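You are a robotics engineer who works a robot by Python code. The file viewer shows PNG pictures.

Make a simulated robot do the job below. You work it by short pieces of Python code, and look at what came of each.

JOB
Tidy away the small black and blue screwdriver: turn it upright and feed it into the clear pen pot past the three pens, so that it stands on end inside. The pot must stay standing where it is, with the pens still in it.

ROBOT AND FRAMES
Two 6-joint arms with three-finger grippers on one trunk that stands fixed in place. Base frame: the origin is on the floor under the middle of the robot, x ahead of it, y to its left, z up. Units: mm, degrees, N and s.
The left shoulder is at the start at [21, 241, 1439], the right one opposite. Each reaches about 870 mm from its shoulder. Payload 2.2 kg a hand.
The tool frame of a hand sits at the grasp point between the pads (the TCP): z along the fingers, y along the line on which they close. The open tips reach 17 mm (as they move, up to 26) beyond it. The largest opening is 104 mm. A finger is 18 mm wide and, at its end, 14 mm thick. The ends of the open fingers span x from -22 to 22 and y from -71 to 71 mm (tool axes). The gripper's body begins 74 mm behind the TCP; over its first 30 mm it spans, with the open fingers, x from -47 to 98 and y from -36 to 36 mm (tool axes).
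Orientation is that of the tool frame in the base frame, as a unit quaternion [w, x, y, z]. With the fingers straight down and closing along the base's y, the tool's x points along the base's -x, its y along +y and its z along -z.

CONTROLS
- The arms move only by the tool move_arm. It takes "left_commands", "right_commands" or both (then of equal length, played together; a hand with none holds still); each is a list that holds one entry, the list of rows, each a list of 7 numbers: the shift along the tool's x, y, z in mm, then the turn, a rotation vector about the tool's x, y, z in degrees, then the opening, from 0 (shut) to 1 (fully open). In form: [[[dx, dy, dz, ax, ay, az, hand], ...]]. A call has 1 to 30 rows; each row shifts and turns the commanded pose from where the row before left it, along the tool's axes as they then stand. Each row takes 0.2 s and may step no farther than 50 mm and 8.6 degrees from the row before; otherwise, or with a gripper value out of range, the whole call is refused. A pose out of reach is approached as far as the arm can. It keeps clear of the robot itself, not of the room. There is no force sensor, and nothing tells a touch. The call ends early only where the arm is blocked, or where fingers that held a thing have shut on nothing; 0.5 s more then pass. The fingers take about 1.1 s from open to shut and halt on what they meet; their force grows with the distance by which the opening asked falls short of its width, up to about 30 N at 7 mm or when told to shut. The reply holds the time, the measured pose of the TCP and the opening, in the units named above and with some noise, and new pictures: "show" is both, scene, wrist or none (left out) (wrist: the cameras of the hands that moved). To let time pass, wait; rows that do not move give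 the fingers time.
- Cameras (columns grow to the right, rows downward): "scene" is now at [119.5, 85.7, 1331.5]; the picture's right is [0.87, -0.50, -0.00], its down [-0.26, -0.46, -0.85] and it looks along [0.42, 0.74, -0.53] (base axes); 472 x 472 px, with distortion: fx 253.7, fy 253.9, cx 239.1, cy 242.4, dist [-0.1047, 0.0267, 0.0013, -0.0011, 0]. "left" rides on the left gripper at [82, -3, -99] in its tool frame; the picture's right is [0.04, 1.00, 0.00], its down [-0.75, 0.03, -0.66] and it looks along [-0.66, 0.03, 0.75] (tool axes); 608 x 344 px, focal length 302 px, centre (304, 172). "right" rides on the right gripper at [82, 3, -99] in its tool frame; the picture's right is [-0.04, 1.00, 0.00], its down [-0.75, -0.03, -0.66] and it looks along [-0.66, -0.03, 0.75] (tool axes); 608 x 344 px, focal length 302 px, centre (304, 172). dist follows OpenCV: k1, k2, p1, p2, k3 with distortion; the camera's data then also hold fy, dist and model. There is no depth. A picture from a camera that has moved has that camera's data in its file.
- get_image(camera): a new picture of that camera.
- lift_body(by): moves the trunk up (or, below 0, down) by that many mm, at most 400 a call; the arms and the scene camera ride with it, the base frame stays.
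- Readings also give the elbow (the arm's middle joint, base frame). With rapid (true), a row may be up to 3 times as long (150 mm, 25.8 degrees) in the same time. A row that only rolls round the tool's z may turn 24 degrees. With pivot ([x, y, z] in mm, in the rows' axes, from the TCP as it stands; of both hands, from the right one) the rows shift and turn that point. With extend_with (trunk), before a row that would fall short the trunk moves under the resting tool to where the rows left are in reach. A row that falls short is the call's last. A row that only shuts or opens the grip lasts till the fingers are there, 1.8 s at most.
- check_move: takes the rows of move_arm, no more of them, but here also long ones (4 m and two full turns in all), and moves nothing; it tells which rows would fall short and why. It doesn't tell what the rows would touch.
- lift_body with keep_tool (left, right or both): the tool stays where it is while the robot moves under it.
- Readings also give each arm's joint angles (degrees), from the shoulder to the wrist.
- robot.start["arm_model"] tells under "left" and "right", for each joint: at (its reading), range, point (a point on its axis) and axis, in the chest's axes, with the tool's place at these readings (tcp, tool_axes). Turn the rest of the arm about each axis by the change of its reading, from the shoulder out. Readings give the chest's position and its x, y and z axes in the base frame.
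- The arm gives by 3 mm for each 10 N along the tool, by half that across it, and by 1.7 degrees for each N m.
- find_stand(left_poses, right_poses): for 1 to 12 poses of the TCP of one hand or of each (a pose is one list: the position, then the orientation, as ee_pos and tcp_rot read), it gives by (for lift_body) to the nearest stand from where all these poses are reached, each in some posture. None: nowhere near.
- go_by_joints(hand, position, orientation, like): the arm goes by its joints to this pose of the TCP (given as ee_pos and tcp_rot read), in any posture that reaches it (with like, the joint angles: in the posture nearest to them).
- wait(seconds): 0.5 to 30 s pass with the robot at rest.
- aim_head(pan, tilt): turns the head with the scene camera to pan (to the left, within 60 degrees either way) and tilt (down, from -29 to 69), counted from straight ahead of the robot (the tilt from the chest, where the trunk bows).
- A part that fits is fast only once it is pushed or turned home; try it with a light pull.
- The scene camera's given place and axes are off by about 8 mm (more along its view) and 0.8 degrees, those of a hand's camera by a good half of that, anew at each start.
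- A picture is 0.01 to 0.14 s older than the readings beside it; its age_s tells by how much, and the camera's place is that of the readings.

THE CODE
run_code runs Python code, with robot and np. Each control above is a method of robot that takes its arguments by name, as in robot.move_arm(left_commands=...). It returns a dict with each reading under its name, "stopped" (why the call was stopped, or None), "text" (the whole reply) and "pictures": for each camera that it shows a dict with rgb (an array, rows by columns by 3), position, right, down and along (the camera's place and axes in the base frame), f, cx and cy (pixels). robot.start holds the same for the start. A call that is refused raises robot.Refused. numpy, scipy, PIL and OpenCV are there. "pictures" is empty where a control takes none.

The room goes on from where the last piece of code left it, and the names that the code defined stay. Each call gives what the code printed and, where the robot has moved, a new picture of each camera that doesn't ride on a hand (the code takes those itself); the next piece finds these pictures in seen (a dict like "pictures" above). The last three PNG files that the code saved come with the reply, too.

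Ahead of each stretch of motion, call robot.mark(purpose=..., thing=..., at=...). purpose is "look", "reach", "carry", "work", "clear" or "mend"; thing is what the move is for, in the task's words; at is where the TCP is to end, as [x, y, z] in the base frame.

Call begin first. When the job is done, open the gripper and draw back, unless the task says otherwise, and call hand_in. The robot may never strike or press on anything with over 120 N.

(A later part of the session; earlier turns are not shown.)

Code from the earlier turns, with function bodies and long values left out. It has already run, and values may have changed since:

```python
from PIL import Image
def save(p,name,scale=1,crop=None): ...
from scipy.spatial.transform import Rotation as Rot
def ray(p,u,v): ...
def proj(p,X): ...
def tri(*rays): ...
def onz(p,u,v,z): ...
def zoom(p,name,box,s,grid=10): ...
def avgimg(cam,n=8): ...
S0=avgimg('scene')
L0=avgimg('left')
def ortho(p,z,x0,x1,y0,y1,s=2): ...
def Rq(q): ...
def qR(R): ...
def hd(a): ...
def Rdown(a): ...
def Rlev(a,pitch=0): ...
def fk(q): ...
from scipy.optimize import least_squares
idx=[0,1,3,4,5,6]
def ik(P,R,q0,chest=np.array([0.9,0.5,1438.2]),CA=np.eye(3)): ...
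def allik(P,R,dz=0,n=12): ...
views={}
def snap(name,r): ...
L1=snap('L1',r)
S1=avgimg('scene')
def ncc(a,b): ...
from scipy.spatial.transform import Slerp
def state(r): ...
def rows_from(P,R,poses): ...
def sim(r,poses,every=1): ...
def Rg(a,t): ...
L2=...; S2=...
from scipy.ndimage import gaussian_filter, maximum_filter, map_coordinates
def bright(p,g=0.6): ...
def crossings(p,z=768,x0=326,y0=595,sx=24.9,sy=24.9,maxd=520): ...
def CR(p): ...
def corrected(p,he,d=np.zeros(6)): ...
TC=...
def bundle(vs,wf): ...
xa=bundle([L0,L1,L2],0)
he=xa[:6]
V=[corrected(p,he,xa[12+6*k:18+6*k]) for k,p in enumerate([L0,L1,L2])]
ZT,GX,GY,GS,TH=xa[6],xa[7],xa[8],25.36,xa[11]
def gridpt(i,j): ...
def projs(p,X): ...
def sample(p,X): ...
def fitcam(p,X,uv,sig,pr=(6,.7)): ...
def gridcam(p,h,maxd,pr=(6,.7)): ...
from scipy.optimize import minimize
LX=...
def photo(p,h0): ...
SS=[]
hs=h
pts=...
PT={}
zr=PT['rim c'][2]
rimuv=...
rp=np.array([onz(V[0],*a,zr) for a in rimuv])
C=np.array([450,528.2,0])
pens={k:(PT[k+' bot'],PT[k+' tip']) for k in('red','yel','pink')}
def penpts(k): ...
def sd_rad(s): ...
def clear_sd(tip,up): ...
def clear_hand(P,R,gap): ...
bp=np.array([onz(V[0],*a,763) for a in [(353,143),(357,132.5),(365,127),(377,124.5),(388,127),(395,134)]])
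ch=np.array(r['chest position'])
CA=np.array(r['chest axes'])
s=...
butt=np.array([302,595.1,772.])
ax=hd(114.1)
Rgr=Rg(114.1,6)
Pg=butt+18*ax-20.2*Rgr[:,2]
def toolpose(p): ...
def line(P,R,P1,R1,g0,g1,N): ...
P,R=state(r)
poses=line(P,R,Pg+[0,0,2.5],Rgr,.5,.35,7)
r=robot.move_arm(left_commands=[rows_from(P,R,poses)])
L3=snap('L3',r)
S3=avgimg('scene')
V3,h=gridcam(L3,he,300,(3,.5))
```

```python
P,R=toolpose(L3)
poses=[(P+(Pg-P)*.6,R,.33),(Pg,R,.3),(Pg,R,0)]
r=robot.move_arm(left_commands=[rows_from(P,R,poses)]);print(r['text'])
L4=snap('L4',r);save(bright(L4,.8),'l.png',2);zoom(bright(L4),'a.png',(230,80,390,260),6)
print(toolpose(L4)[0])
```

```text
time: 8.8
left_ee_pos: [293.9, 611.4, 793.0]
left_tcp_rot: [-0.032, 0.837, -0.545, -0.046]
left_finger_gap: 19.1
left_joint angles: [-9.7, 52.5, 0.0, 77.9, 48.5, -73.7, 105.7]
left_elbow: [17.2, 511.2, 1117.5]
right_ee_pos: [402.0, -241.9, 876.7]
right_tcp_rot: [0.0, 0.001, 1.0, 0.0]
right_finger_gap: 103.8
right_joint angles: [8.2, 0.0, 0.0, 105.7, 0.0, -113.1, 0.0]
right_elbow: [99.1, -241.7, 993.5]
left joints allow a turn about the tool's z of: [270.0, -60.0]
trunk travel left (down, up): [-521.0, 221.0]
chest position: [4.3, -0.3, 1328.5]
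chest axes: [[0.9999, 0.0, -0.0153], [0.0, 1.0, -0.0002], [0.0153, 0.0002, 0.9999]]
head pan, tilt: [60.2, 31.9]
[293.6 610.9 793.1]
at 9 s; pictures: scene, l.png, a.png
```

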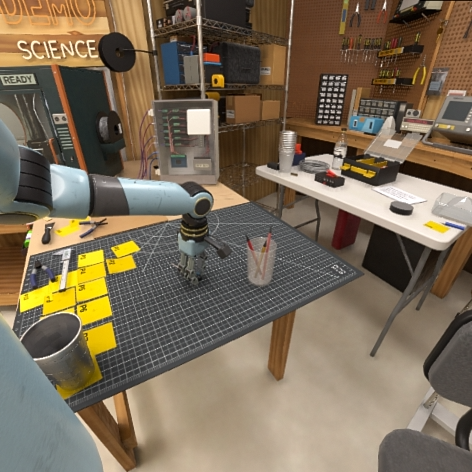

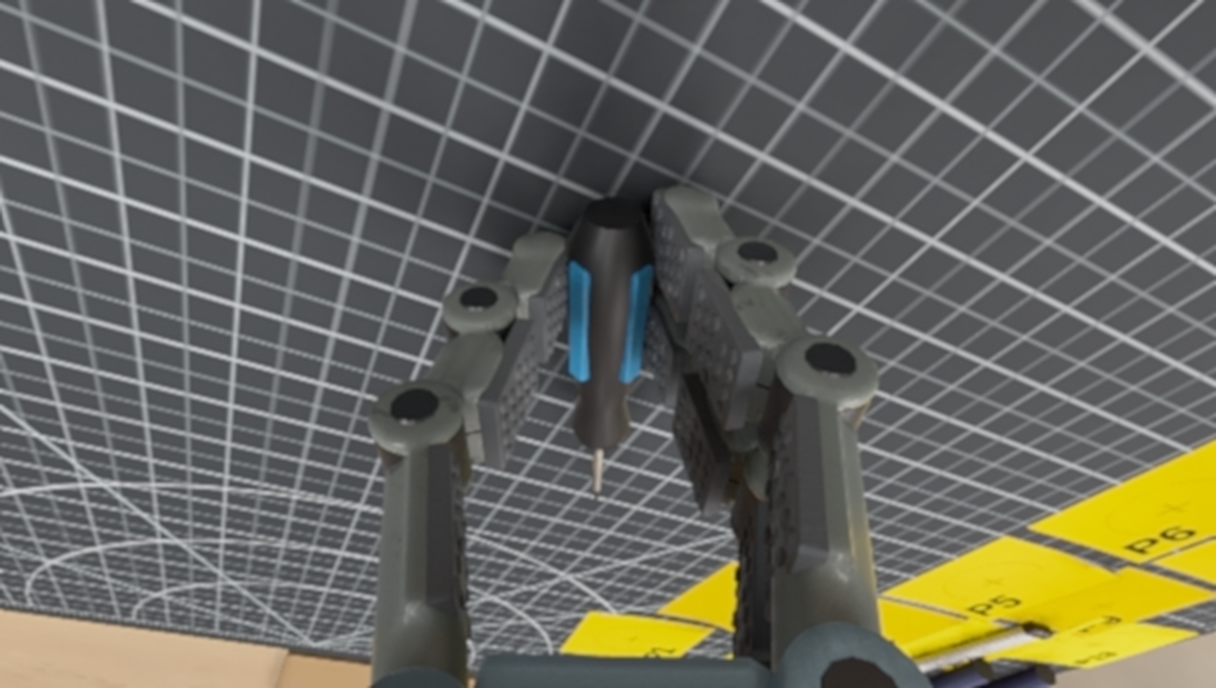

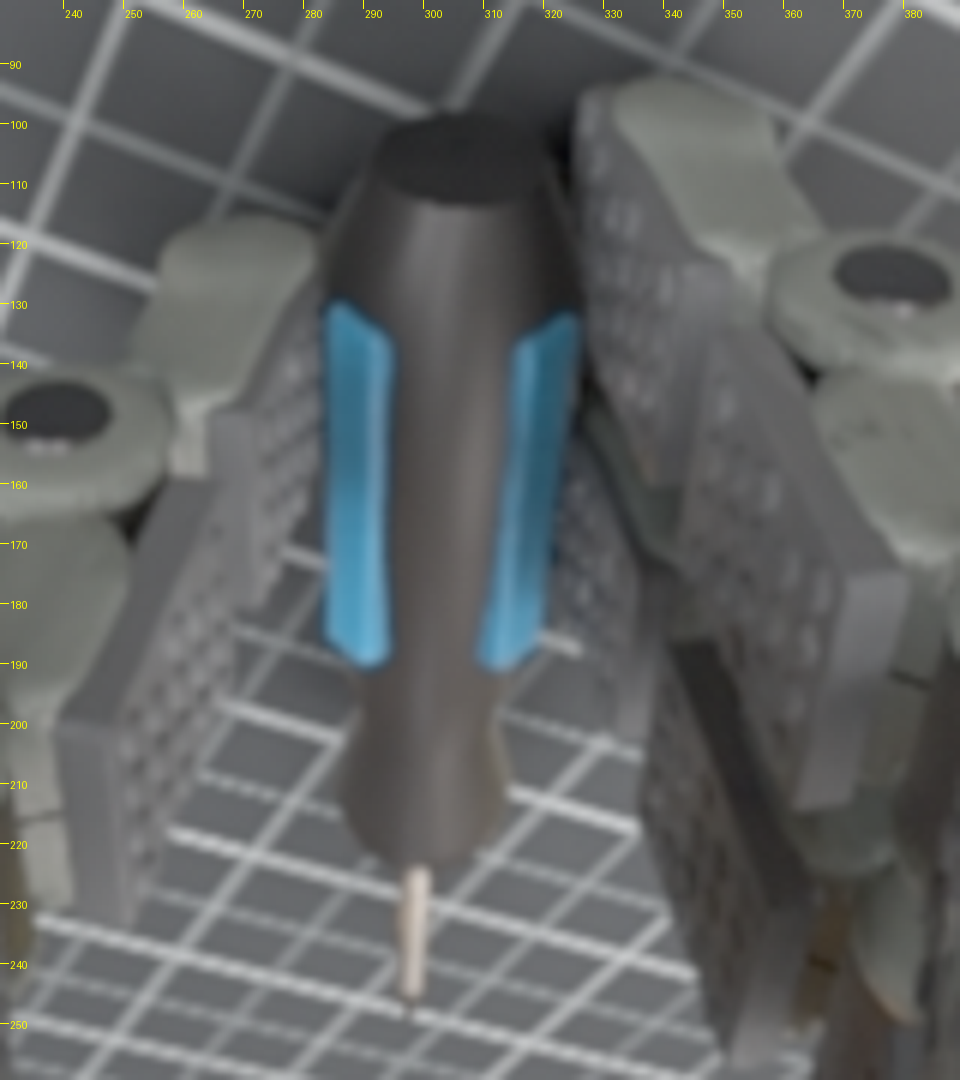

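```python
V4,h=gridcam(L4,he,300,(3,.5))
P,R=toolpose(L4)
bT=R.T@(onz(V4,306,105.7,771.8)-P);tT=R.T@(onz(V4,297.7,249,773.5)-P);print(bT,tT,np.linalg.norm(bT-tT))
upT=(bT-tT)/np.linalg.norm(bT-tT);tT=bT-125*upT
def pose_for(tip,up,a):
    R0=Rlev(a,6);u=R0@upT;k=np.cross(u,up);R1=Rot.from_rotvec(k).as_matrix()@R0
    return tip-R1@tT,R1
def ss(s,a,b): t=np.clip((s-a)/(b-a),0,1);return 3*t*t-2*t**3
up=np.array([.045,.035,1]);up/=np.linalg.norm(up)
tipF=np.array([454.5,544.5,789.])
Pf,Rf=pose_for(tipF,up,-50);print(Pf,clear_sd(tipF,up),clear_sd(tipF-24*up,up),clear_hand(Pf,Rf,19),clear_hand(Pf,Rf,27))
Ph=Pf+[0,0,101]
sl=Slerp([0,1],Rot.from_matrix([R,Rf]));N=26;poses=[]
for i in range(1,N+1):
    s=i/N;ez=.35*min(s/.9,1)+.65*ss(s,-.0,.85);e=ss(s,.1,1);er=ss(s,.08,.95)
    poses.append((P+(Ph-P)*np.array([e,ss(s,.35,1),ez]),sl(er).as_matrix(),0))
sim(r,poses,2)
for p,Rn,_ in poses[::2]:
    tip=p+Rn@tT;c=clear_sd(tip,Rn@upT);print(tip,round(np.linalg.norm(tip[:2]-C[:2])),c['red'],c['pink'],clear_hand(p,Rn,19))
rows=rows_from(P,R,poses);print(np.linalg.norm(np.array(rows)[:,3:6],axis=1).max())
print(robot.check_move(left_commands=[rows])['text'])
for dz in (-50,-70,-90): print(dz,ik(Pf,Rf,[10,50,0,50,140,-90,80],ch+[0,0,dz],CA))
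```

```text
60 [-1.  -1.8 -1.4  0.1  0.1 -0.2] 0.1
[20.  -1.2 19.2] [-102.7   -1.5   31. ] 123.2058339001328
[444.8 563.5 895.9] {'red': 4.7, 'yel': 18.1, 'pink': 6.1, 'wall': 3.6} {'red': 1.9, 'yel': 12.5, 'pink': 4.9, 'wall': 3.5} {'red': 2.6, 'yel': 22.6, 'pink': 12.1, 'rim': 0.9} {'red': -0.5, 'yel': 19.7, 'pink': 12.1, 'rim': 1.3}
0 [293.6 610.9 796.9] [-10.  53.  78.  49. -74. 106.] 0.0
2 [293.7 610.9 808.9] [-11.  55.  80.  52. -74. 107.] 0.0
4 [298.1 610.9 825.6] [-13.  59.  81.  59. -72. 107.] 0.0
6 [307.6 610.9 845.9] [-15.  64.  80.  72. -68. 105.] 0.0
8 [321.4 610.9 868.5] [-17.  69.  77.  88. -64.  99.] 0.0
10 [338.1 609.3 892.4] [-15.  70.  72. 103. -64.  90.] 0.0
12 [356.7 604.5 916.3] [-11.  69.  65. 115. -68.  83.] 0.0
14 [376.  597.6 939.1] [ -5.  66.  59. 123. -74.  78.] 0.0
16 [394.9 589.5 959.5] [  1.  62.  52. 129. -80.  76.] 0.0
18 [412.3 581.2 976.4] [  6.  59.  46. 134. -85.  75.] 0.0
20 [427.  573.5 988.7] [ 10.  56.  42. 137. -88.  75.] 0.0
22 [438.  567.5 995.7] [ 13.  54.  39. 139. -89.  75.] 0.0
24 [444.  564.  996.9] [ 15.  53.  38. 139. -90.  75.] 0.0
25 [444.8 563.5 996.9] [ 15.  53.  38. 139. -90.  75.] 0.0
[251.5 709.6 777.4] 269 147.0 157.7 {'red': 41.5, 'yel': 65.8, 'pink': 97.7, 'rim': 42.5}
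[251.6 709.4 788.5] 269 142.8 158.5 {'red': 41.4, 'yel': 67.0, 'pink': 101.1, 'rim': 43.1}
[255.6 707.6 798.4] 265 132.3 156.0 {'red': 37.9, 'yel': 68.8, 'pink': 104.6, 'rim': 46.8}
[265.3 703.3 806.3] 254 114.9 148.9 {'red': 37.6, 'yel': 77.2, 'pink': 107.5, 'rim': 66.0}
[280.5 695.5 813.1] 238 92.9 138.5 {'red': 64.2, 'yel': 98.1, 'pink': 117.1, 'rim': 94.4}
[300.9 682.  820.2] 214 69.9 125.3 {'red': 77.3, 'yel': 112.5, 'pink': 123.9, 'rim': 74.2}
[325.6 661.7 828.8] 183 49.8 110.3 {'red': 53.1, 'yel': 98.6, 'pink': 106.6, 'rim': 62.4}
[353.1 636.9 840. ] 146 41.0 96.3 {'red': 44.7, 'yel': 90.1, 'pink': 92.1, 'rim': 64.5}
[381.4 610.6 853.4] 107 36.6 84.6 {'red': 41.5, 'yel': 86.9, 'pink': 82.9, 'rim': 65.1}
[407.9 585.6 867.6] 71 27.2 66.8 {'red': 41.9, 'yel': 77.7, 'pink': 76.0, 'rim': 75.0}
[430.3 565.  880. ] 42 21.7 49.4 {'red': 55.7, 'yel': 73.5, 'pink': 76.7, 'rim': 89.5}
[446.2 550.8 888.3] 23 23.8 31.3 {'red': 67.3, 'yel': 74.5, 'pink': 77.7, 'rim': 100.1}
[453.7 545.  890. ] 17 29.5 23.2 {'red': 68.7, 'yel': 74.1, 'pink': 76.2, 'rim': 101.7}
6.1162079808503185
every row is in reach
-50 (array([ 31.8,  46.7,   0. ,  10.6, 123.1, -99.8,  62.6]), np.float64(5.485295835879101))
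-70 (array([ 24.3,  48.6,   0. ,  23.1, 129.9, -96.2,  68.7]), np.float64(3.27274461513648e-13))
-90 (array([ 17.3,  51.3,   0. ,  34.2, 136.2, -91.4,  73.4]), np.float64(1.615758196409451e-12))
at 9 s; pictures: scene
```

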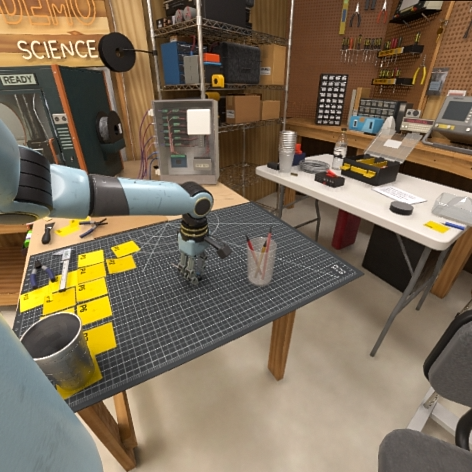

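```python
Ph=Pf+[0,0,106];poses=[]
for i in range(1,N+1):
    s=i/N;ez=.35*min(s/.8,1)+.65*ss(s,0,.82);e=ss(s,.1,1);er=ss(s,.08,.95)
    poses.append((P+(Ph-P)*np.array([e,ss(s,.35,1),ez]),sl(er).as_matrix(),0))
sim(r,poses,3)
print([(round(np.linalg.norm((p+Rn@tT-C)[:2])),round((p+Rn@tT)[2])) for p,Rn,_ in poses[16:]])
rows=rows_from(P,R,poses);c=robot.check_move(left_commands=[rows])['text'];print(c)
if 'would fall short' not in c:
    robot.mark(purpose='carry',thing='small black and blue screwdriver',at=[float(v) for v in Ph])
    r=robot.move_arm(left_commands=[rows]);print(r['text'])
    L5=snap('L5',r);S5=avgimg('scene');save(bright(L5,.8),'l.png',2);zoom(bright(L5),'a.png',(230,80,390,310),5);zoom(S5,'b.png',(210,165,300,295),8)
    print(toolpose(L5)[0],Ph)
```

```text
0 [293.6 610.9 797.5] [-10.  53.  78.  49. -74. 106.] 0.0
3 [295.2 610.9 819.7] [-13.  58.  82.  55. -73. 108.] 0.0
6 [307.6 610.9 852. ] [-16.  66.  81.  73. -67. 106.] 0.0
9 [329.4 610.6 889.8] [-18.  72.  76.  98. -62.  95.] 0.0
12 [356.7 604.5 928.6] [-14.  72.  67. 119. -67.  83.] 0.0
15 [385.6 593.7 963.9] [ -5.  66.  58. 129. -76.  78.] 0.0
18 [412.3 581.2 991.1] [  4.  61.  50. 136. -83.  77.] 0.0
21 [ 433.1  570.2 1001.9] [ 10.  56.  43. 140. -87.  76.] 0.0
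24 [ 444.   564.  1001.9] [ 14.  53.  40. 140. -89.  76.] 0.0
25 [ 444.8  563.5 1001.9] [ 14.  53.  40. 140. -89.  76.] 0.0
[(107, 868), (89, 875), (71, 882), (55, 889), (42, 893), (31, 894), (23, 894), (19, 895), (17, 895), (17, 895)]
every row is in reach
time: 10.9
left_ee_pos: [316.8, 611.5, 865.3]
left_tcp_rot: [0.031, 0.849, -0.522, 0.076]
left_finger_gap: 0.3
left_joint angles: [-17.5, 68.6, 0.0, 80.3, 81.3, -64.4, 103.3]
left_elbow: [14.9, 563.0, 1200.6]
right_ee_pos: [401.9, -242.0, 876.7]
right_tcp_rot: [0.0, 0.001, 1.0, 0.0]
right_finger_gap: 103.8
right_joint angles: [8.2, 0.0, 0.0, 105.7, 0.0, -113.1, 0.0]
right_elbow: [99.1, -241.7, 993.5]
left joints allow a turn about the tool's z of: [270.0, -70.0]
trunk travel left (down, up): [-521.0, 221.0]
chest position: [4.2, -0.4, 1328.4]
chest axes: [[0.9999, 0.0, -0.0153], [0.0, 1.0, -0.0002], [0.0153, 0.0002, 0.9999]]
head pan, tilt: [60.2, 31.9]
stopped in row 9 (left hand): the held thing left the tool; the commanded pose is now the measured one
[314.5 609.8 864.8] [ 444.8  563.5 1001.9]
at 11 s; pictures: scene, l.png, a.png, b.png
```

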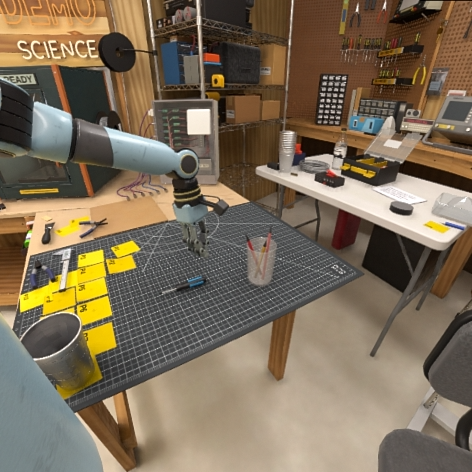

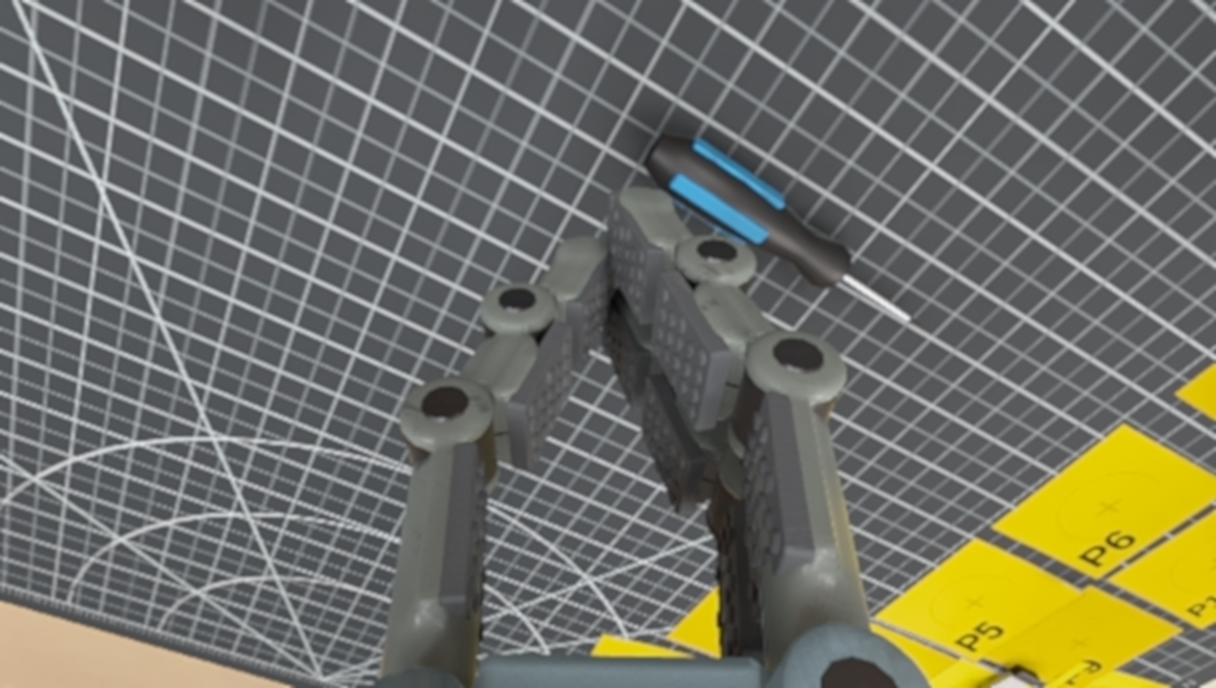

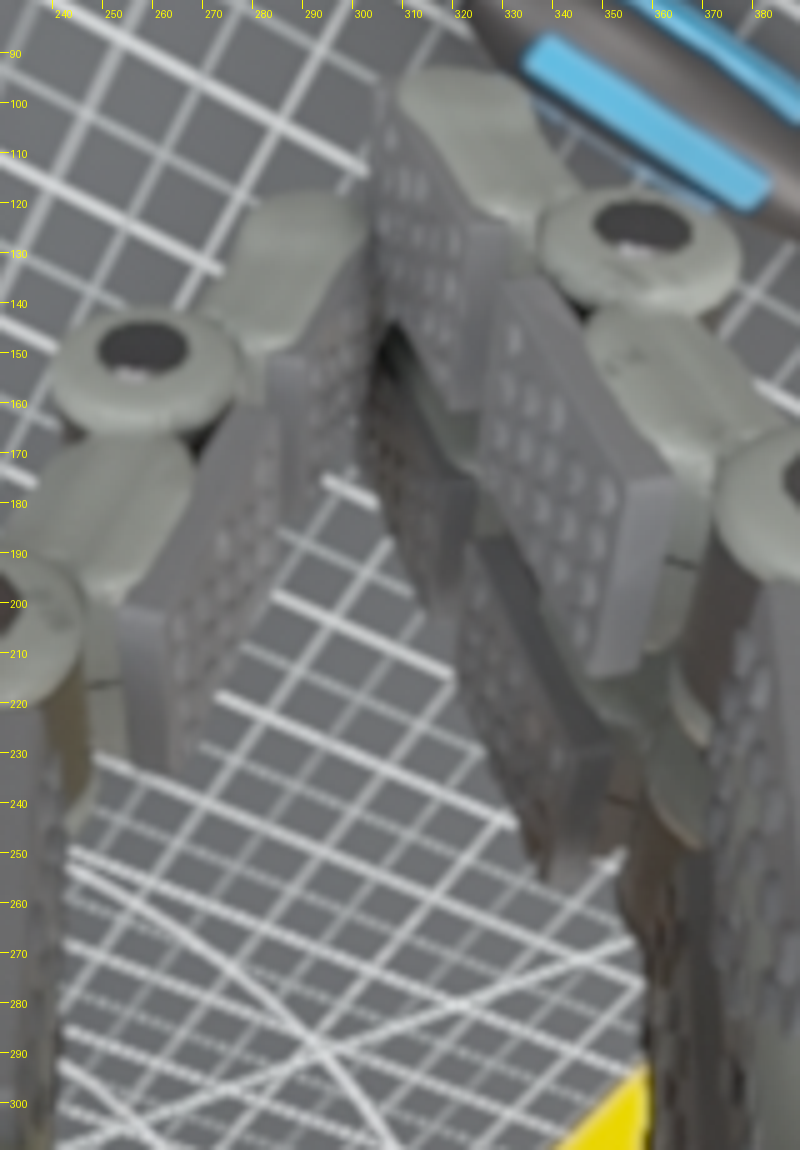

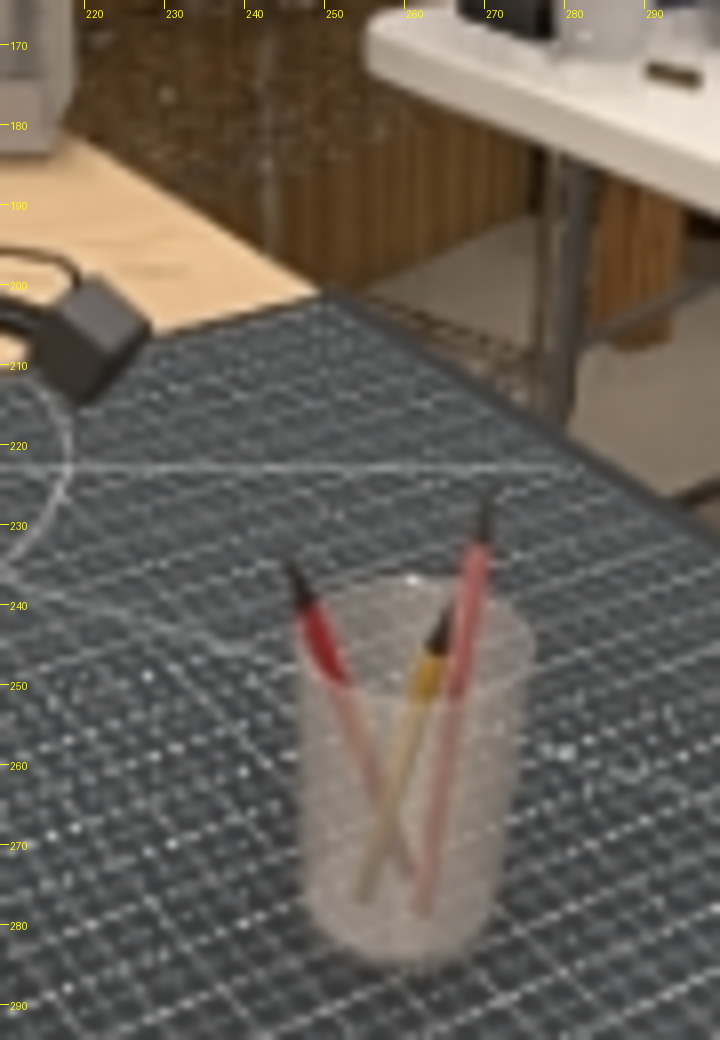

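```python
V5,h=gridcam(L5,he,350,(3,.5));S5c,h=photo(S5,hs)
zoom(bright(L5),'a.png',(310,55,475,175),7);zoom(S5,'b.png',(150,265,220,305),14)
TCc=corrected(TC,he)
for nm,uv,x in [('L4 thumb tip',(283.5,118),9),('L4 thumb base',(270.5,149),9),('L4 thumb base far',(271,181),-9),('L4 fing tip',(326.5,95),22),('L4 fing base',(340,123),22),('L4 fing base far',(336,160),4),('L5 thumb base',(290,152),9),('L5 fing tip',(305,96),22),('L5 fing base',(323,124),22)]:
    o,d=ray(TCc,*uv);print(nm,o+d*(x-o[0])/d[0])
for k in ('L3','L4','L5'):
    p=views[k];q=corrected(p,he);p['cr']=crossings(q,ZT,GX,GY,GS,GS,400)
xc=bundle([views[k] for k in ('L0','L1','L2','L3','L4','L5')],0)
```

```text
94 [-1.9 -1.6 -1.4  0.2  0.1 -0.1] 0.13
6250 -15.2 -15.2 [ 4.87 -3.31  6.01 -0.36  0.4   0.17]
L4 thumb tip [  9.  -10.4  24. ]
L4 thumb base [  9.  -14.3  -0.4]
L4 thumb base far [ -9.  -14.7   0. ]
L4 fing tip [22.   8.5 22.8]
L4 fing base [22.  12.4  0.1]
L4 fing base far [ 4.  12.8  0.2]
L5 thumb base [ 9.  -6.4 -2. ]
L5 fing tip [22.  -0.9 21.1]
L5 fing base [22.   5.8 -1.1]
[ -0.47  -3.17   2.08   0.17   0.19  -0.22 758.2  325.97 599.03  25.37
  25.38  -0.  ] 
 sd [0.42 1.15 1.16 0.04 0.17 0.19 1.58 0.51 0.53 0.06 0.06 0.  ] 
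 [-0.25  0.23  0.03  0.03  0.02 -0.03  0.26 -0.24 -0.17 -0.02  0.04 -0.04
 -0.58 -0.    0.02 -0.01 -0.01  0.04 -0.86  0.63  0.5  -0.02  0.06  0.06
  0.59 -0.97 -0.39  0.04 -0.04  0.02  0.84  0.35  0.    0.05 -0.   -0.03] 0.3392795398878298 [ 0.  0. -0.  0.]
at 11 s; pictures: a.png, b.png
```

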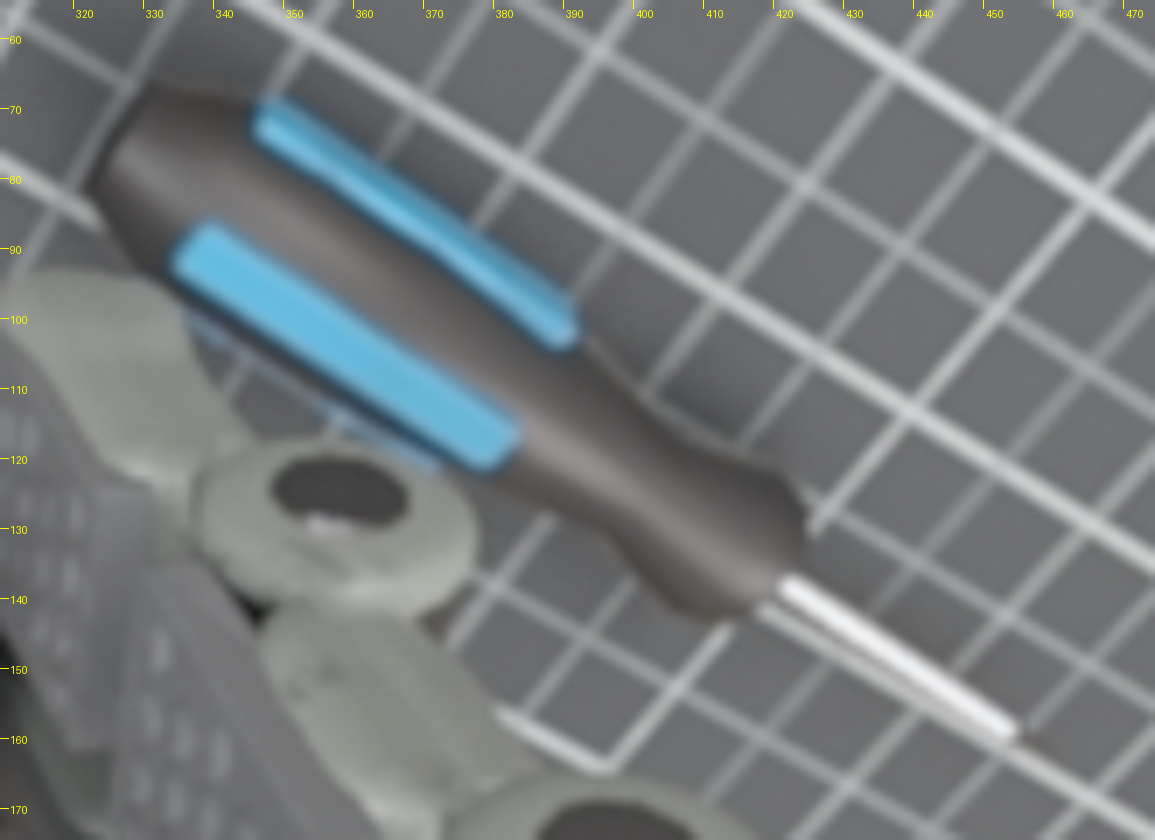

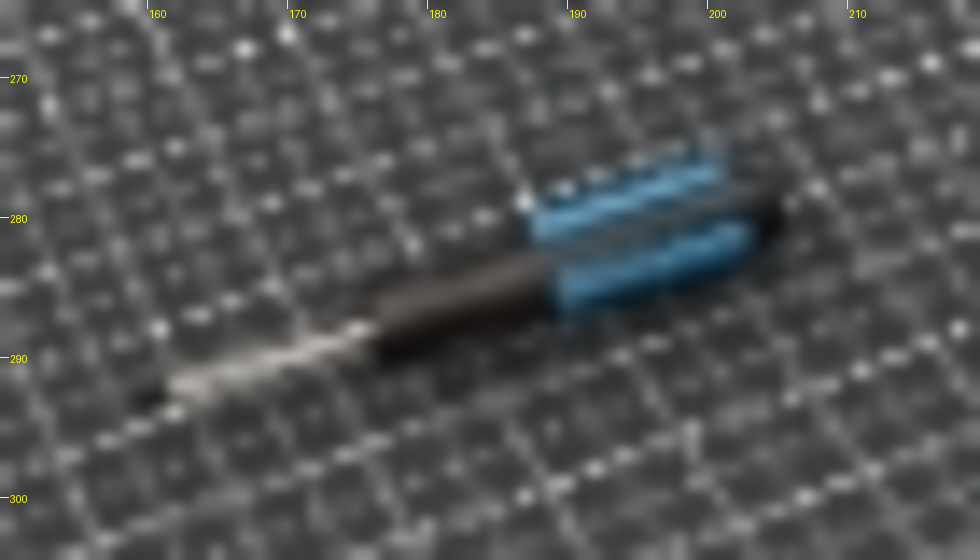

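```python
DZ=-2.6
w=DZ/(xc[6]-xa[6]);he=xa[:6]+w*(xc[:6]-xa[:6]);ZT=xa[6]+DZ
GX,GY,GS,TH=xa[7]+w*(xc[7]-xa[7]),xa[8]+w*(xc[8]-xa[8]),25.38,xa[11]+w*(xc[11]-xa[11]);print(he,ZT,GX,GY,np.degrees(TH))
TCc=corrected(TC,he)
V=[gridcam(p,he,520,(3,.5))[0] for p in (L0,L1,L2)];V5=gridcam(L5,he,350,(3,.5))[0]
SS=[photo(p,hs+[0,2.2,1.4,0,0,0])[0] for p in (S0,S1)];S5c,hs=photo(S5,hs+[0,2.2,1.4,0,0,0])
for k,uvs in pts.items():
    PT[k],e=tri(*[ray(c,*a) for c,a in zip([SS[0],SS[1],V[0],V[1]],uvs) if a]);print(k,PT[k],e)
print('butt',tri(ray(V5,326.5,74.5),ray(S5c,204.8,279)),'shaft0',tri(ray(V5,421.5,137.5),ray(S5c,176,288)),'shaft1',tri(ray(V5,454.5,159.3),ray(S5c,161.3,292.3)))
za=ZT+9.8
b=onz(V5,326.5,74.5,za);f=onz(V5,421.5,137.5,za);print(b,f,np.linalg.norm(f-b));A=np.degrees(np.arctan2(*(f-b)[1::-1]));print(A)
for nm,uv,x in [('L4 thumb tip',(283.5,118),9),('L4 thumb body',(273,115.3),9),('L4 fing tip',(326.5,95),22),('L4 fing body',(341,92.5),22),('open',(170,122.5),9),('open',(447,107),22)]:
    o,d=ray(TCc,*uv);print(nm,o+d*(x-o[0])/d[0])
for a in (A,A-5,A-10):
    print(a,ik(b+24*hd(A)+[0,0,17],Rg(a,1),r['left_joint angles'],ch,CA),ik(b+24*hd(A)+[0,0,50],Rg(a,1),r['left_joint angles'],ch,CA))
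```

```text
[-0.4 -2.3  1.3  0.2  0.2 -0.2] 759.4528037278274 326.201922987966 598.9685730890335 -0.0963695133511187
74 [ 0.2 -2.6  0.6  0.1  0.1 -0.1] 0.09
81 [-0.7 -2.1  1.5  0.2  0.1 -0.2] 0.1
83 [ 0.1 -1.9  1.3  0.2  0.2 -0.2] 0.1
94 [-1.6 -2.6  0.8  0.2  0.1 -0.2] 0.13
6255 -9.2 -15.2 [ 4.79 -2.31  6.38 -0.29  0.41  0.18]
5683 -8.6 -15.4 [ 4.92 -2.21  6.35 -0.28  0.42  0.19]
6240 -7.9 -15.2 [ 4.77 -2.31  6.2  -0.28  0.41  0.18]
red tip [410.8 540.8 905.9] [1.4, 0.6, 1.4]
red base [415.3 538.9 889. ] [0.3, 1.6, 1.5]
yel tip [435.2 491.7 907.8] [1.3, 0.2, 0.6, 0.8]
yel base [435.1 497.  887.8] [0.8, 1.6, 1.6, 0.9]
yel bot [437.4 533.8 764.6] [0.9, 1.4, 1.6, 0.6]
pink tip [488.4 545.3 904.1] [0.7, 0.3, 0.4]
pink base [482.5 540.5 890.8] [0.7, 1.3, 1.9]
pink bot [449.4 515.8 766.3] [0.9, 1.0, 2.1, 0.8]
red bot [458.1 532.9 767.6] [1.7, 2.1, 3.5]
rim c [450.  528.3 871.1] [1.5, 1.5, 2.9]
bot c [449.5 528.3 766.1] [1.4, 1.0, 2.4]
butt (array([313.3, 589.1, 771.4]), [0.0, 0.0]) shaft0 (array([232.5, 591.9, 774. ]), [1.1, 1.1]) shaft1 (array([195.9, 595.2, 771.7]), [0.9, 0.9])
[313.  589.5 769.3] [228.7 593.6 769.3] 84.42654609608188
177.220240746583
L4 thumb tip [  9.  -10.4  26.8]
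L4 thumb body [  9.  -15.5  28.9]
L4 fing tip [22.   8.4 25.8]
L4 fing body [22.  15.1 28.8]
open [  9.  -60.3  19.2]
open [22.  59.6 19.3]
177.220240746583 (array([-11.8,  53. ,   0. ,  78.2,  55.6, -71.5, 167.3]), np.float64(2.0846144561582629e-13)) (array([-15.7,  59.3,   0. ,  83.9,  60.8, -71.4, 171.7]), np.float64(4.1111675221338316e-13))
172.220240746583 (array([-11.8,  53. ,   0. ,  78.3,  55.5, -71.4, 162.4]), np.float64(2.8092743840429565e-13)) (array([-15.7,  59.3,   0. ,  84. ,  60.7, -71.4, 166.8]), np.float64(1.6996547993644534e-13))
167.220240746583 (array([-11.8,  53. ,   0. ,  78.3,  55.4, -71.4, 157.5]), np.float64(1.7259921382160507e-13)) (array([-15.8,  59.3,   0. ,  84.1,  60.6, -71.3, 161.9]), np.float64(2.9482875022416817e-13))
at 11 s; pictures: none, as the robot has not moved
```

```python
he=xa[:6];ZT,GX,GY,GS,TH=xa[6],xa[7],xa[8],25.37,xa[11];TCc=corrected(TC,he)
hs=np.array([4.9,-3.3,6,-.36,.41,.16]);S0c,_=photo(S0,hs);S5c,_=photo(S5,hs);S2c,_=photo(S2,hs)
V5,h5=gridcam(L5,he,350,(3,.5))
b=onz(V5,326.5,74.5,772.3);f=onz(V5,421.5,137.5,773);A=np.degrees(np.arctan2(*(f-b)[1::-1]));print(b,f,A)
print(onz(S5c,204.8,279,772.3),onz(S5c,176,288,773),V5['position']-corrected(L5,he)['position'])
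from PIL import ImageDraw
M=CR(TC)
box=np.array([[x,y,z] for x in(-22,22) for y in(-22,22) for z in(-26,0)])@M.T+TC['position'];print(box)
def overlay(p,name,bx,s,segs):
    zoom(p,name,bx,s);im=Image.open(name);d=ImageDraw.Draw(im)
    for sg in segs:
        uv=(projs(p,np.array(sg))-bx[:2]+.5)*s;d.line([tuple(u) for u in uv],fill='lime')
    im.save(name)
ed=[(i,j) for i in range(8) for j in range(i) if bin(i^j).count('1')==1]
for p,l,n,bx in[(S0c,L0,'a.png',(130,190,220,260)),(S2c,L2,'b.png',(180,195,270,265))]:
    P,R=toolpose(l);W=box@R.T+P;overlay(p,n,bx,10,[[W[i],W[j]] for i,j in ed])
```

```text
6274 -15.1 -15.2 [ 4.82 -3.47  6.24 -0.36  0.41  0.16]
6250 -15.2 -15.2 [ 4.83 -3.31  6.02 -0.36  0.41  0.17]
6193 -14.8 -14.8 [ 4.87 -3.31  6.   -0.36  0.41  0.17]
94 [-1.9 -1.6 -1.5  0.2  0.1 -0.1] 0.13
[313.6 589.3 772.3] [229.9 593.4 773. ] 177.2086199349329
[313.  588.2 772.3] [233.3 591.8 773. ] [ 2.3 -0.6  0.3]
[[ 114.5  -26.7 -104. ]
 [  97.4  -26.1  -84.4]
 [  81.3  -25.3 -132.9]
 [  64.2  -24.7 -113.3]
 [ 116.2   17.3 -103.9]
 [  99.2   17.9  -84.3]
 [  83.    18.6 -132.8]
 [  66.    19.3 -113.2]]
at 11 s; pictures: a.png, b.png
```

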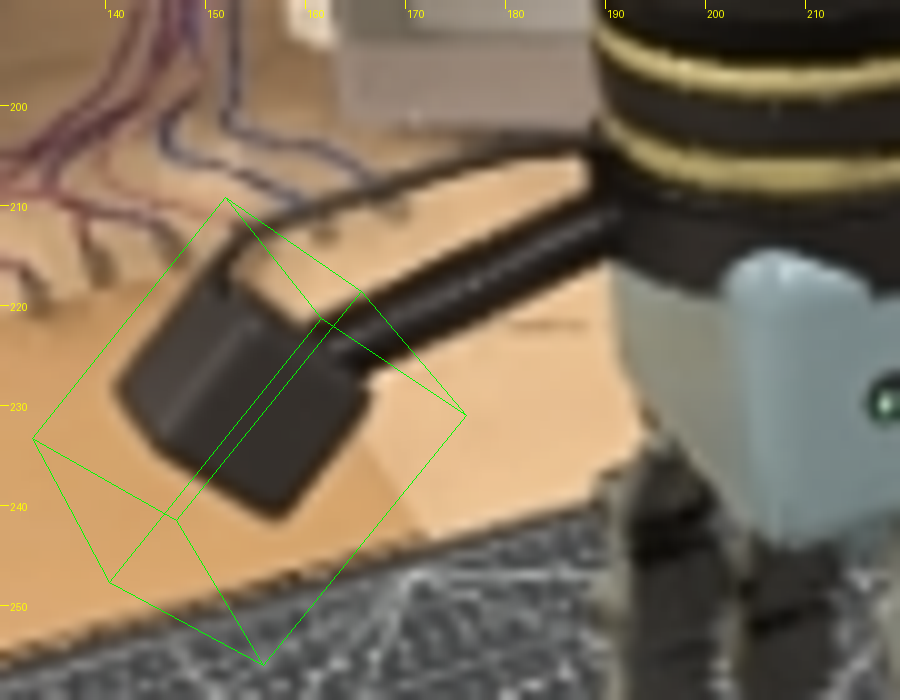

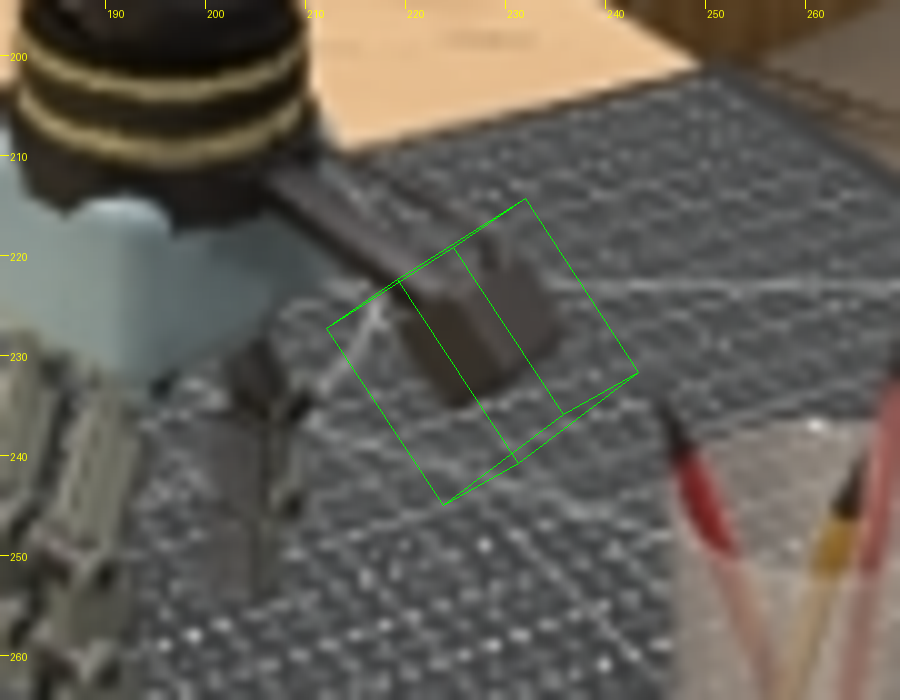

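```python
b=np.array([313.2,589.2,772.3]);A=177.3
Pg=b+25*hd(A);Pg[2]=788
P,R=toolpose(L5)
for Ag in (176,174,172,170,168):
    Rgr=Rg(Ag,0);sl=Slerp([0,1],Rot.from_matrix([R,Rgr]));N=14;poses=[]
    for i in range(1,N+1):
        s=i/N;e=ss(s,-.1,.7);ez=.25*s+.75*ss(s,.15,1);er=.4*min(s/.85,1)+.6*ss(s,0,.85)
        poses.append((P+(Pg+[0,0,3]-P)*np.array([e,e,ez]),sl(er).as_matrix(),.42))
    rows=rows_from(P,R,poses);c=robot.check_move(left_commands=[rows])['text'];print(Ag,c)
    if 'would fall short' not in c: break
sim(r,poses)
Pn=penpts('red')[0];cc=TC['position']-12*TC['along']
print([round(np.linalg.norm(Pn-(p+Rn@cc),axis=1).min()) for p,Rn,_ in poses])
if 'would fall short' not in c:
    robot.mark(purpose='mend',thing='small black and blue screwdriver',at=[float(v) for v in Pg])
    r=robot.move_arm(left_commands=[rows]);print(r['text'])
    L6=snap('L6',r);save(bright(L6,.8),'l.png',2);zoom(bright(L6),'a.png',(220,80,400,260),6)
    V6,h=gridcam(L6,he,300,(3,.5));print(toolpose(L6)[0],Pg,V6['position']-corrected(L6,he)['position'])
```

```text
176 every row is in reach
0 [311.4 607.5 863.5] [-19.  70.  81.  82. -63. 107.] 0.0
1 [308.7 605.5 862.2] [-21.  70.  83.  81. -62. 112.] 0.0
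2 [305.5 603.2 859.9] [-22.  70.  84.  80. -61. 119.] 0.0
3 [302.  600.6 855.7] [-23.  70.  85.  78. -61. 126.] 0.0
4 [298.6 598.  850. ] [-23.  69.  86.  76. -61. 134.] 0.0
5 [295.2 595.6 843. ] [-22.  68.  86.  73. -62. 141.] 0.0
6 [292.3 593.4 835.2] [-21.  66.  86.  70. -63. 148.] 0.0
7 [290.  591.7 826.9] [-20.  63.  85.  67. -65. 154.] 0.0
8 [288.6 590.7 818.7] [-19.  61.  85.  64. -67. 159.] 0.0
9 [288.2 590.4 810.8] [-17.  59.  83.  62. -68. 163.] 0.0
10 [288.2 590.4 803.7] [-15.  57.  82.  60. -69. 166.] 0.0
11 [288.2 590.4 797.8] [-14.  56.  81.  58. -70. 168.] 0.0
12 [288.2 590.4 793.4] [-14.  55.  80.  58. -70. 167.] 0.0
13 [288.2 590.4 791. ] [-13.  55.  80.  57. -70. 167.] 0.0
[100, 96, 92, 86, 78, 70, 63, 57, 54, 54, 56, 58, 58, 58]
time: 14.2
left_ee_pos: [289.2, 591.3, 790.5]
left_tcp_rot: [-0.002, 0.999, -0.036, 0.002]
left_finger_gap: 43.9
left_joint angles: [-13.5, 54.5, 0.0, 79.6, 57.0, -69.6, 166.9]
left_elbow: [5.0, 521.6, 1127.7]
right_ee_pos: [401.9, -241.9, 876.7]
right_tcp_rot: [0.0, 0.001, 1.0, 0.0]
right_finger_gap: 103.8
right_joint angles: [8.2, 0.0, 0.0, 105.7, 0.0, -113.1, 0.0]
right_elbow: [99.1, -241.7, 993.5]
left joints allow a turn about the tool's z of: [340.0, 0.0]
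trunk travel left (down, up): [-521.0, 221.0]
chest position: [4.2, -0.4, 1328.5]
chest axes: [[0.9999, 0.0, -0.0153], [0.0, 1.0, -0.0002], [0.0153, 0.0002, 0.9999]]
head pan, tilt: [60.2, 31.9]
60 [ 0.5 -1.  -0.6  0.2  0.1 -0.2] 0.14
[289.8 591.4 791. ] [288.2 590.4 788. ] [ 0.6 -0.7 -0.2]
at 14 s; pictures: scene, l.png, a.png
```

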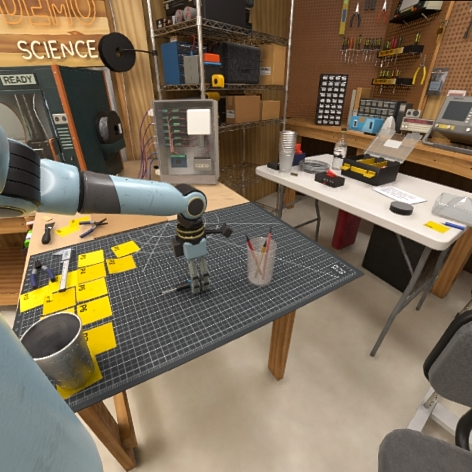

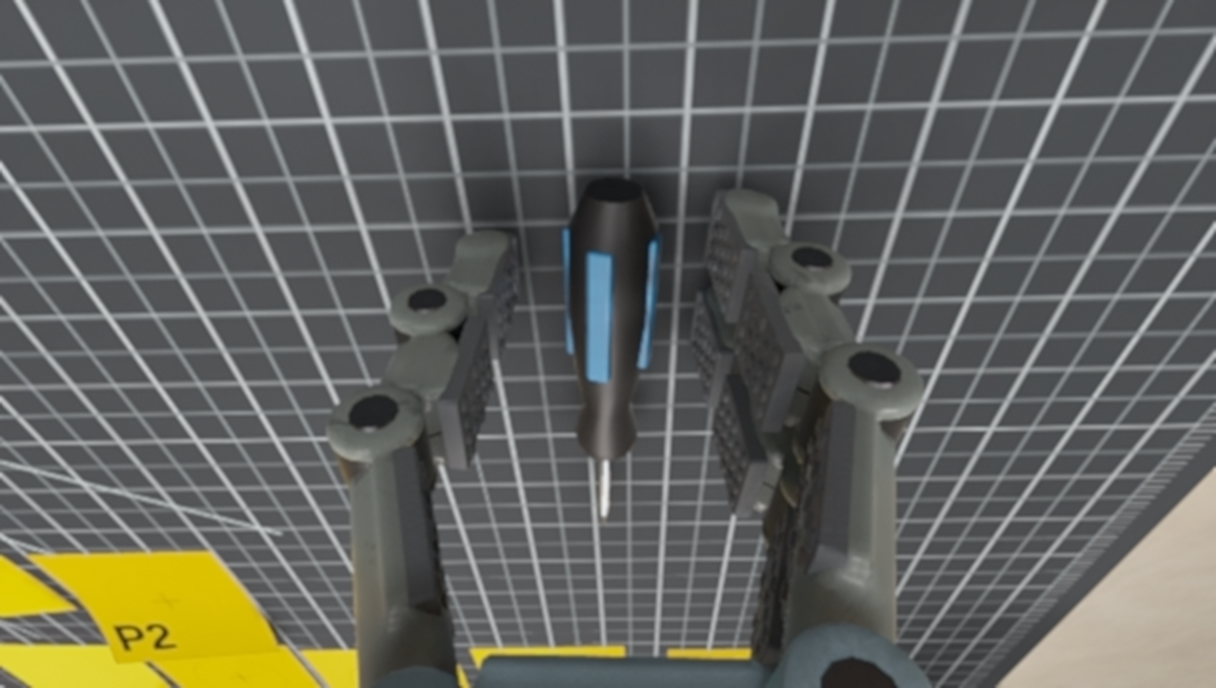

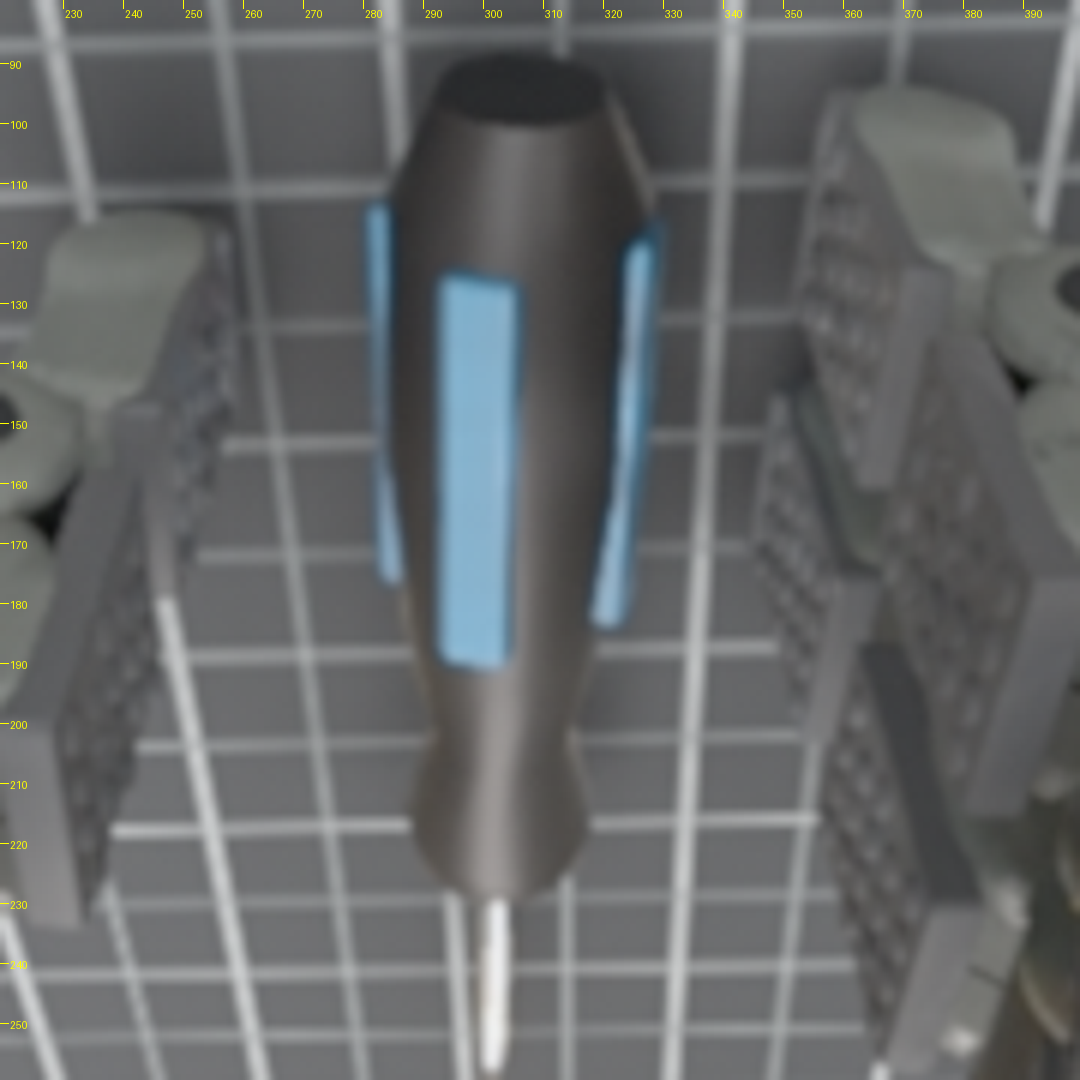

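```python
P,R=toolpose(L6)
Pg2=np.array([288.0,591.0,787.8])
poses=[(P+(Pg2-P)*.6,R,.37),(Pg2,R,.32),(Pg2,R,0)]
r=robot.move_arm(left_commands=[rows_from(P,R,poses)]);print(r['text'])
L7=snap('L7',r);zoom(bright(L7),'a.png',(220,80,400,270),6);S7=avgimg('scene');zoom(S7,'b.png',(150,245,230,305),12)
V7,h=gridcam(L7,he,300,(3,.5));print(toolpose(L7)[0],V7['position']-corrected(L7,he)['position'])
```

```text
time: 15.1
left_ee_pos: [288.7, 591.8, 789.0]
left_tcp_rot: [-0.001, 0.999, -0.036, 0.002]
left_finger_gap: 19.9
left_joint angles: [-13.4, 54.2, 0.0, 79.3, 56.9, -69.5, 166.7]
left_elbow: [0.7, 519.6, 1125.9]
right_ee_pos: [401.8, -242.1, 876.7]
right_tcp_rot: [0.0, 0.001, 1.0, 0.0]
right_finger_gap: 103.8
right_joint angles: [8.2, 0.0, 0.0, 105.7, 0.0, -113.1, 0.0]
right_elbow: [99.1, -241.7, 993.5]
left joints allow a turn about the tool's z of: [340.0, 0.0]
trunk travel left (down, up): [-521.0, 221.0]
chest position: [4.1, -0.6, 1328.5]
chest axes: [[0.9999, 0.0, -0.0152], [0.0, 1.0, 0.0], [0.0152, 0.0, 0.9999]]
head pan, tilt: [60.2, 31.9]
67 [-0.1 -1.5 -0.1  0.3  0.1 -0.2] 0.12
[288.6 590.8 789.9] [ 0.6 -0.1 -1. ]
at 15 s; pictures: scene, a.png, b.png
```

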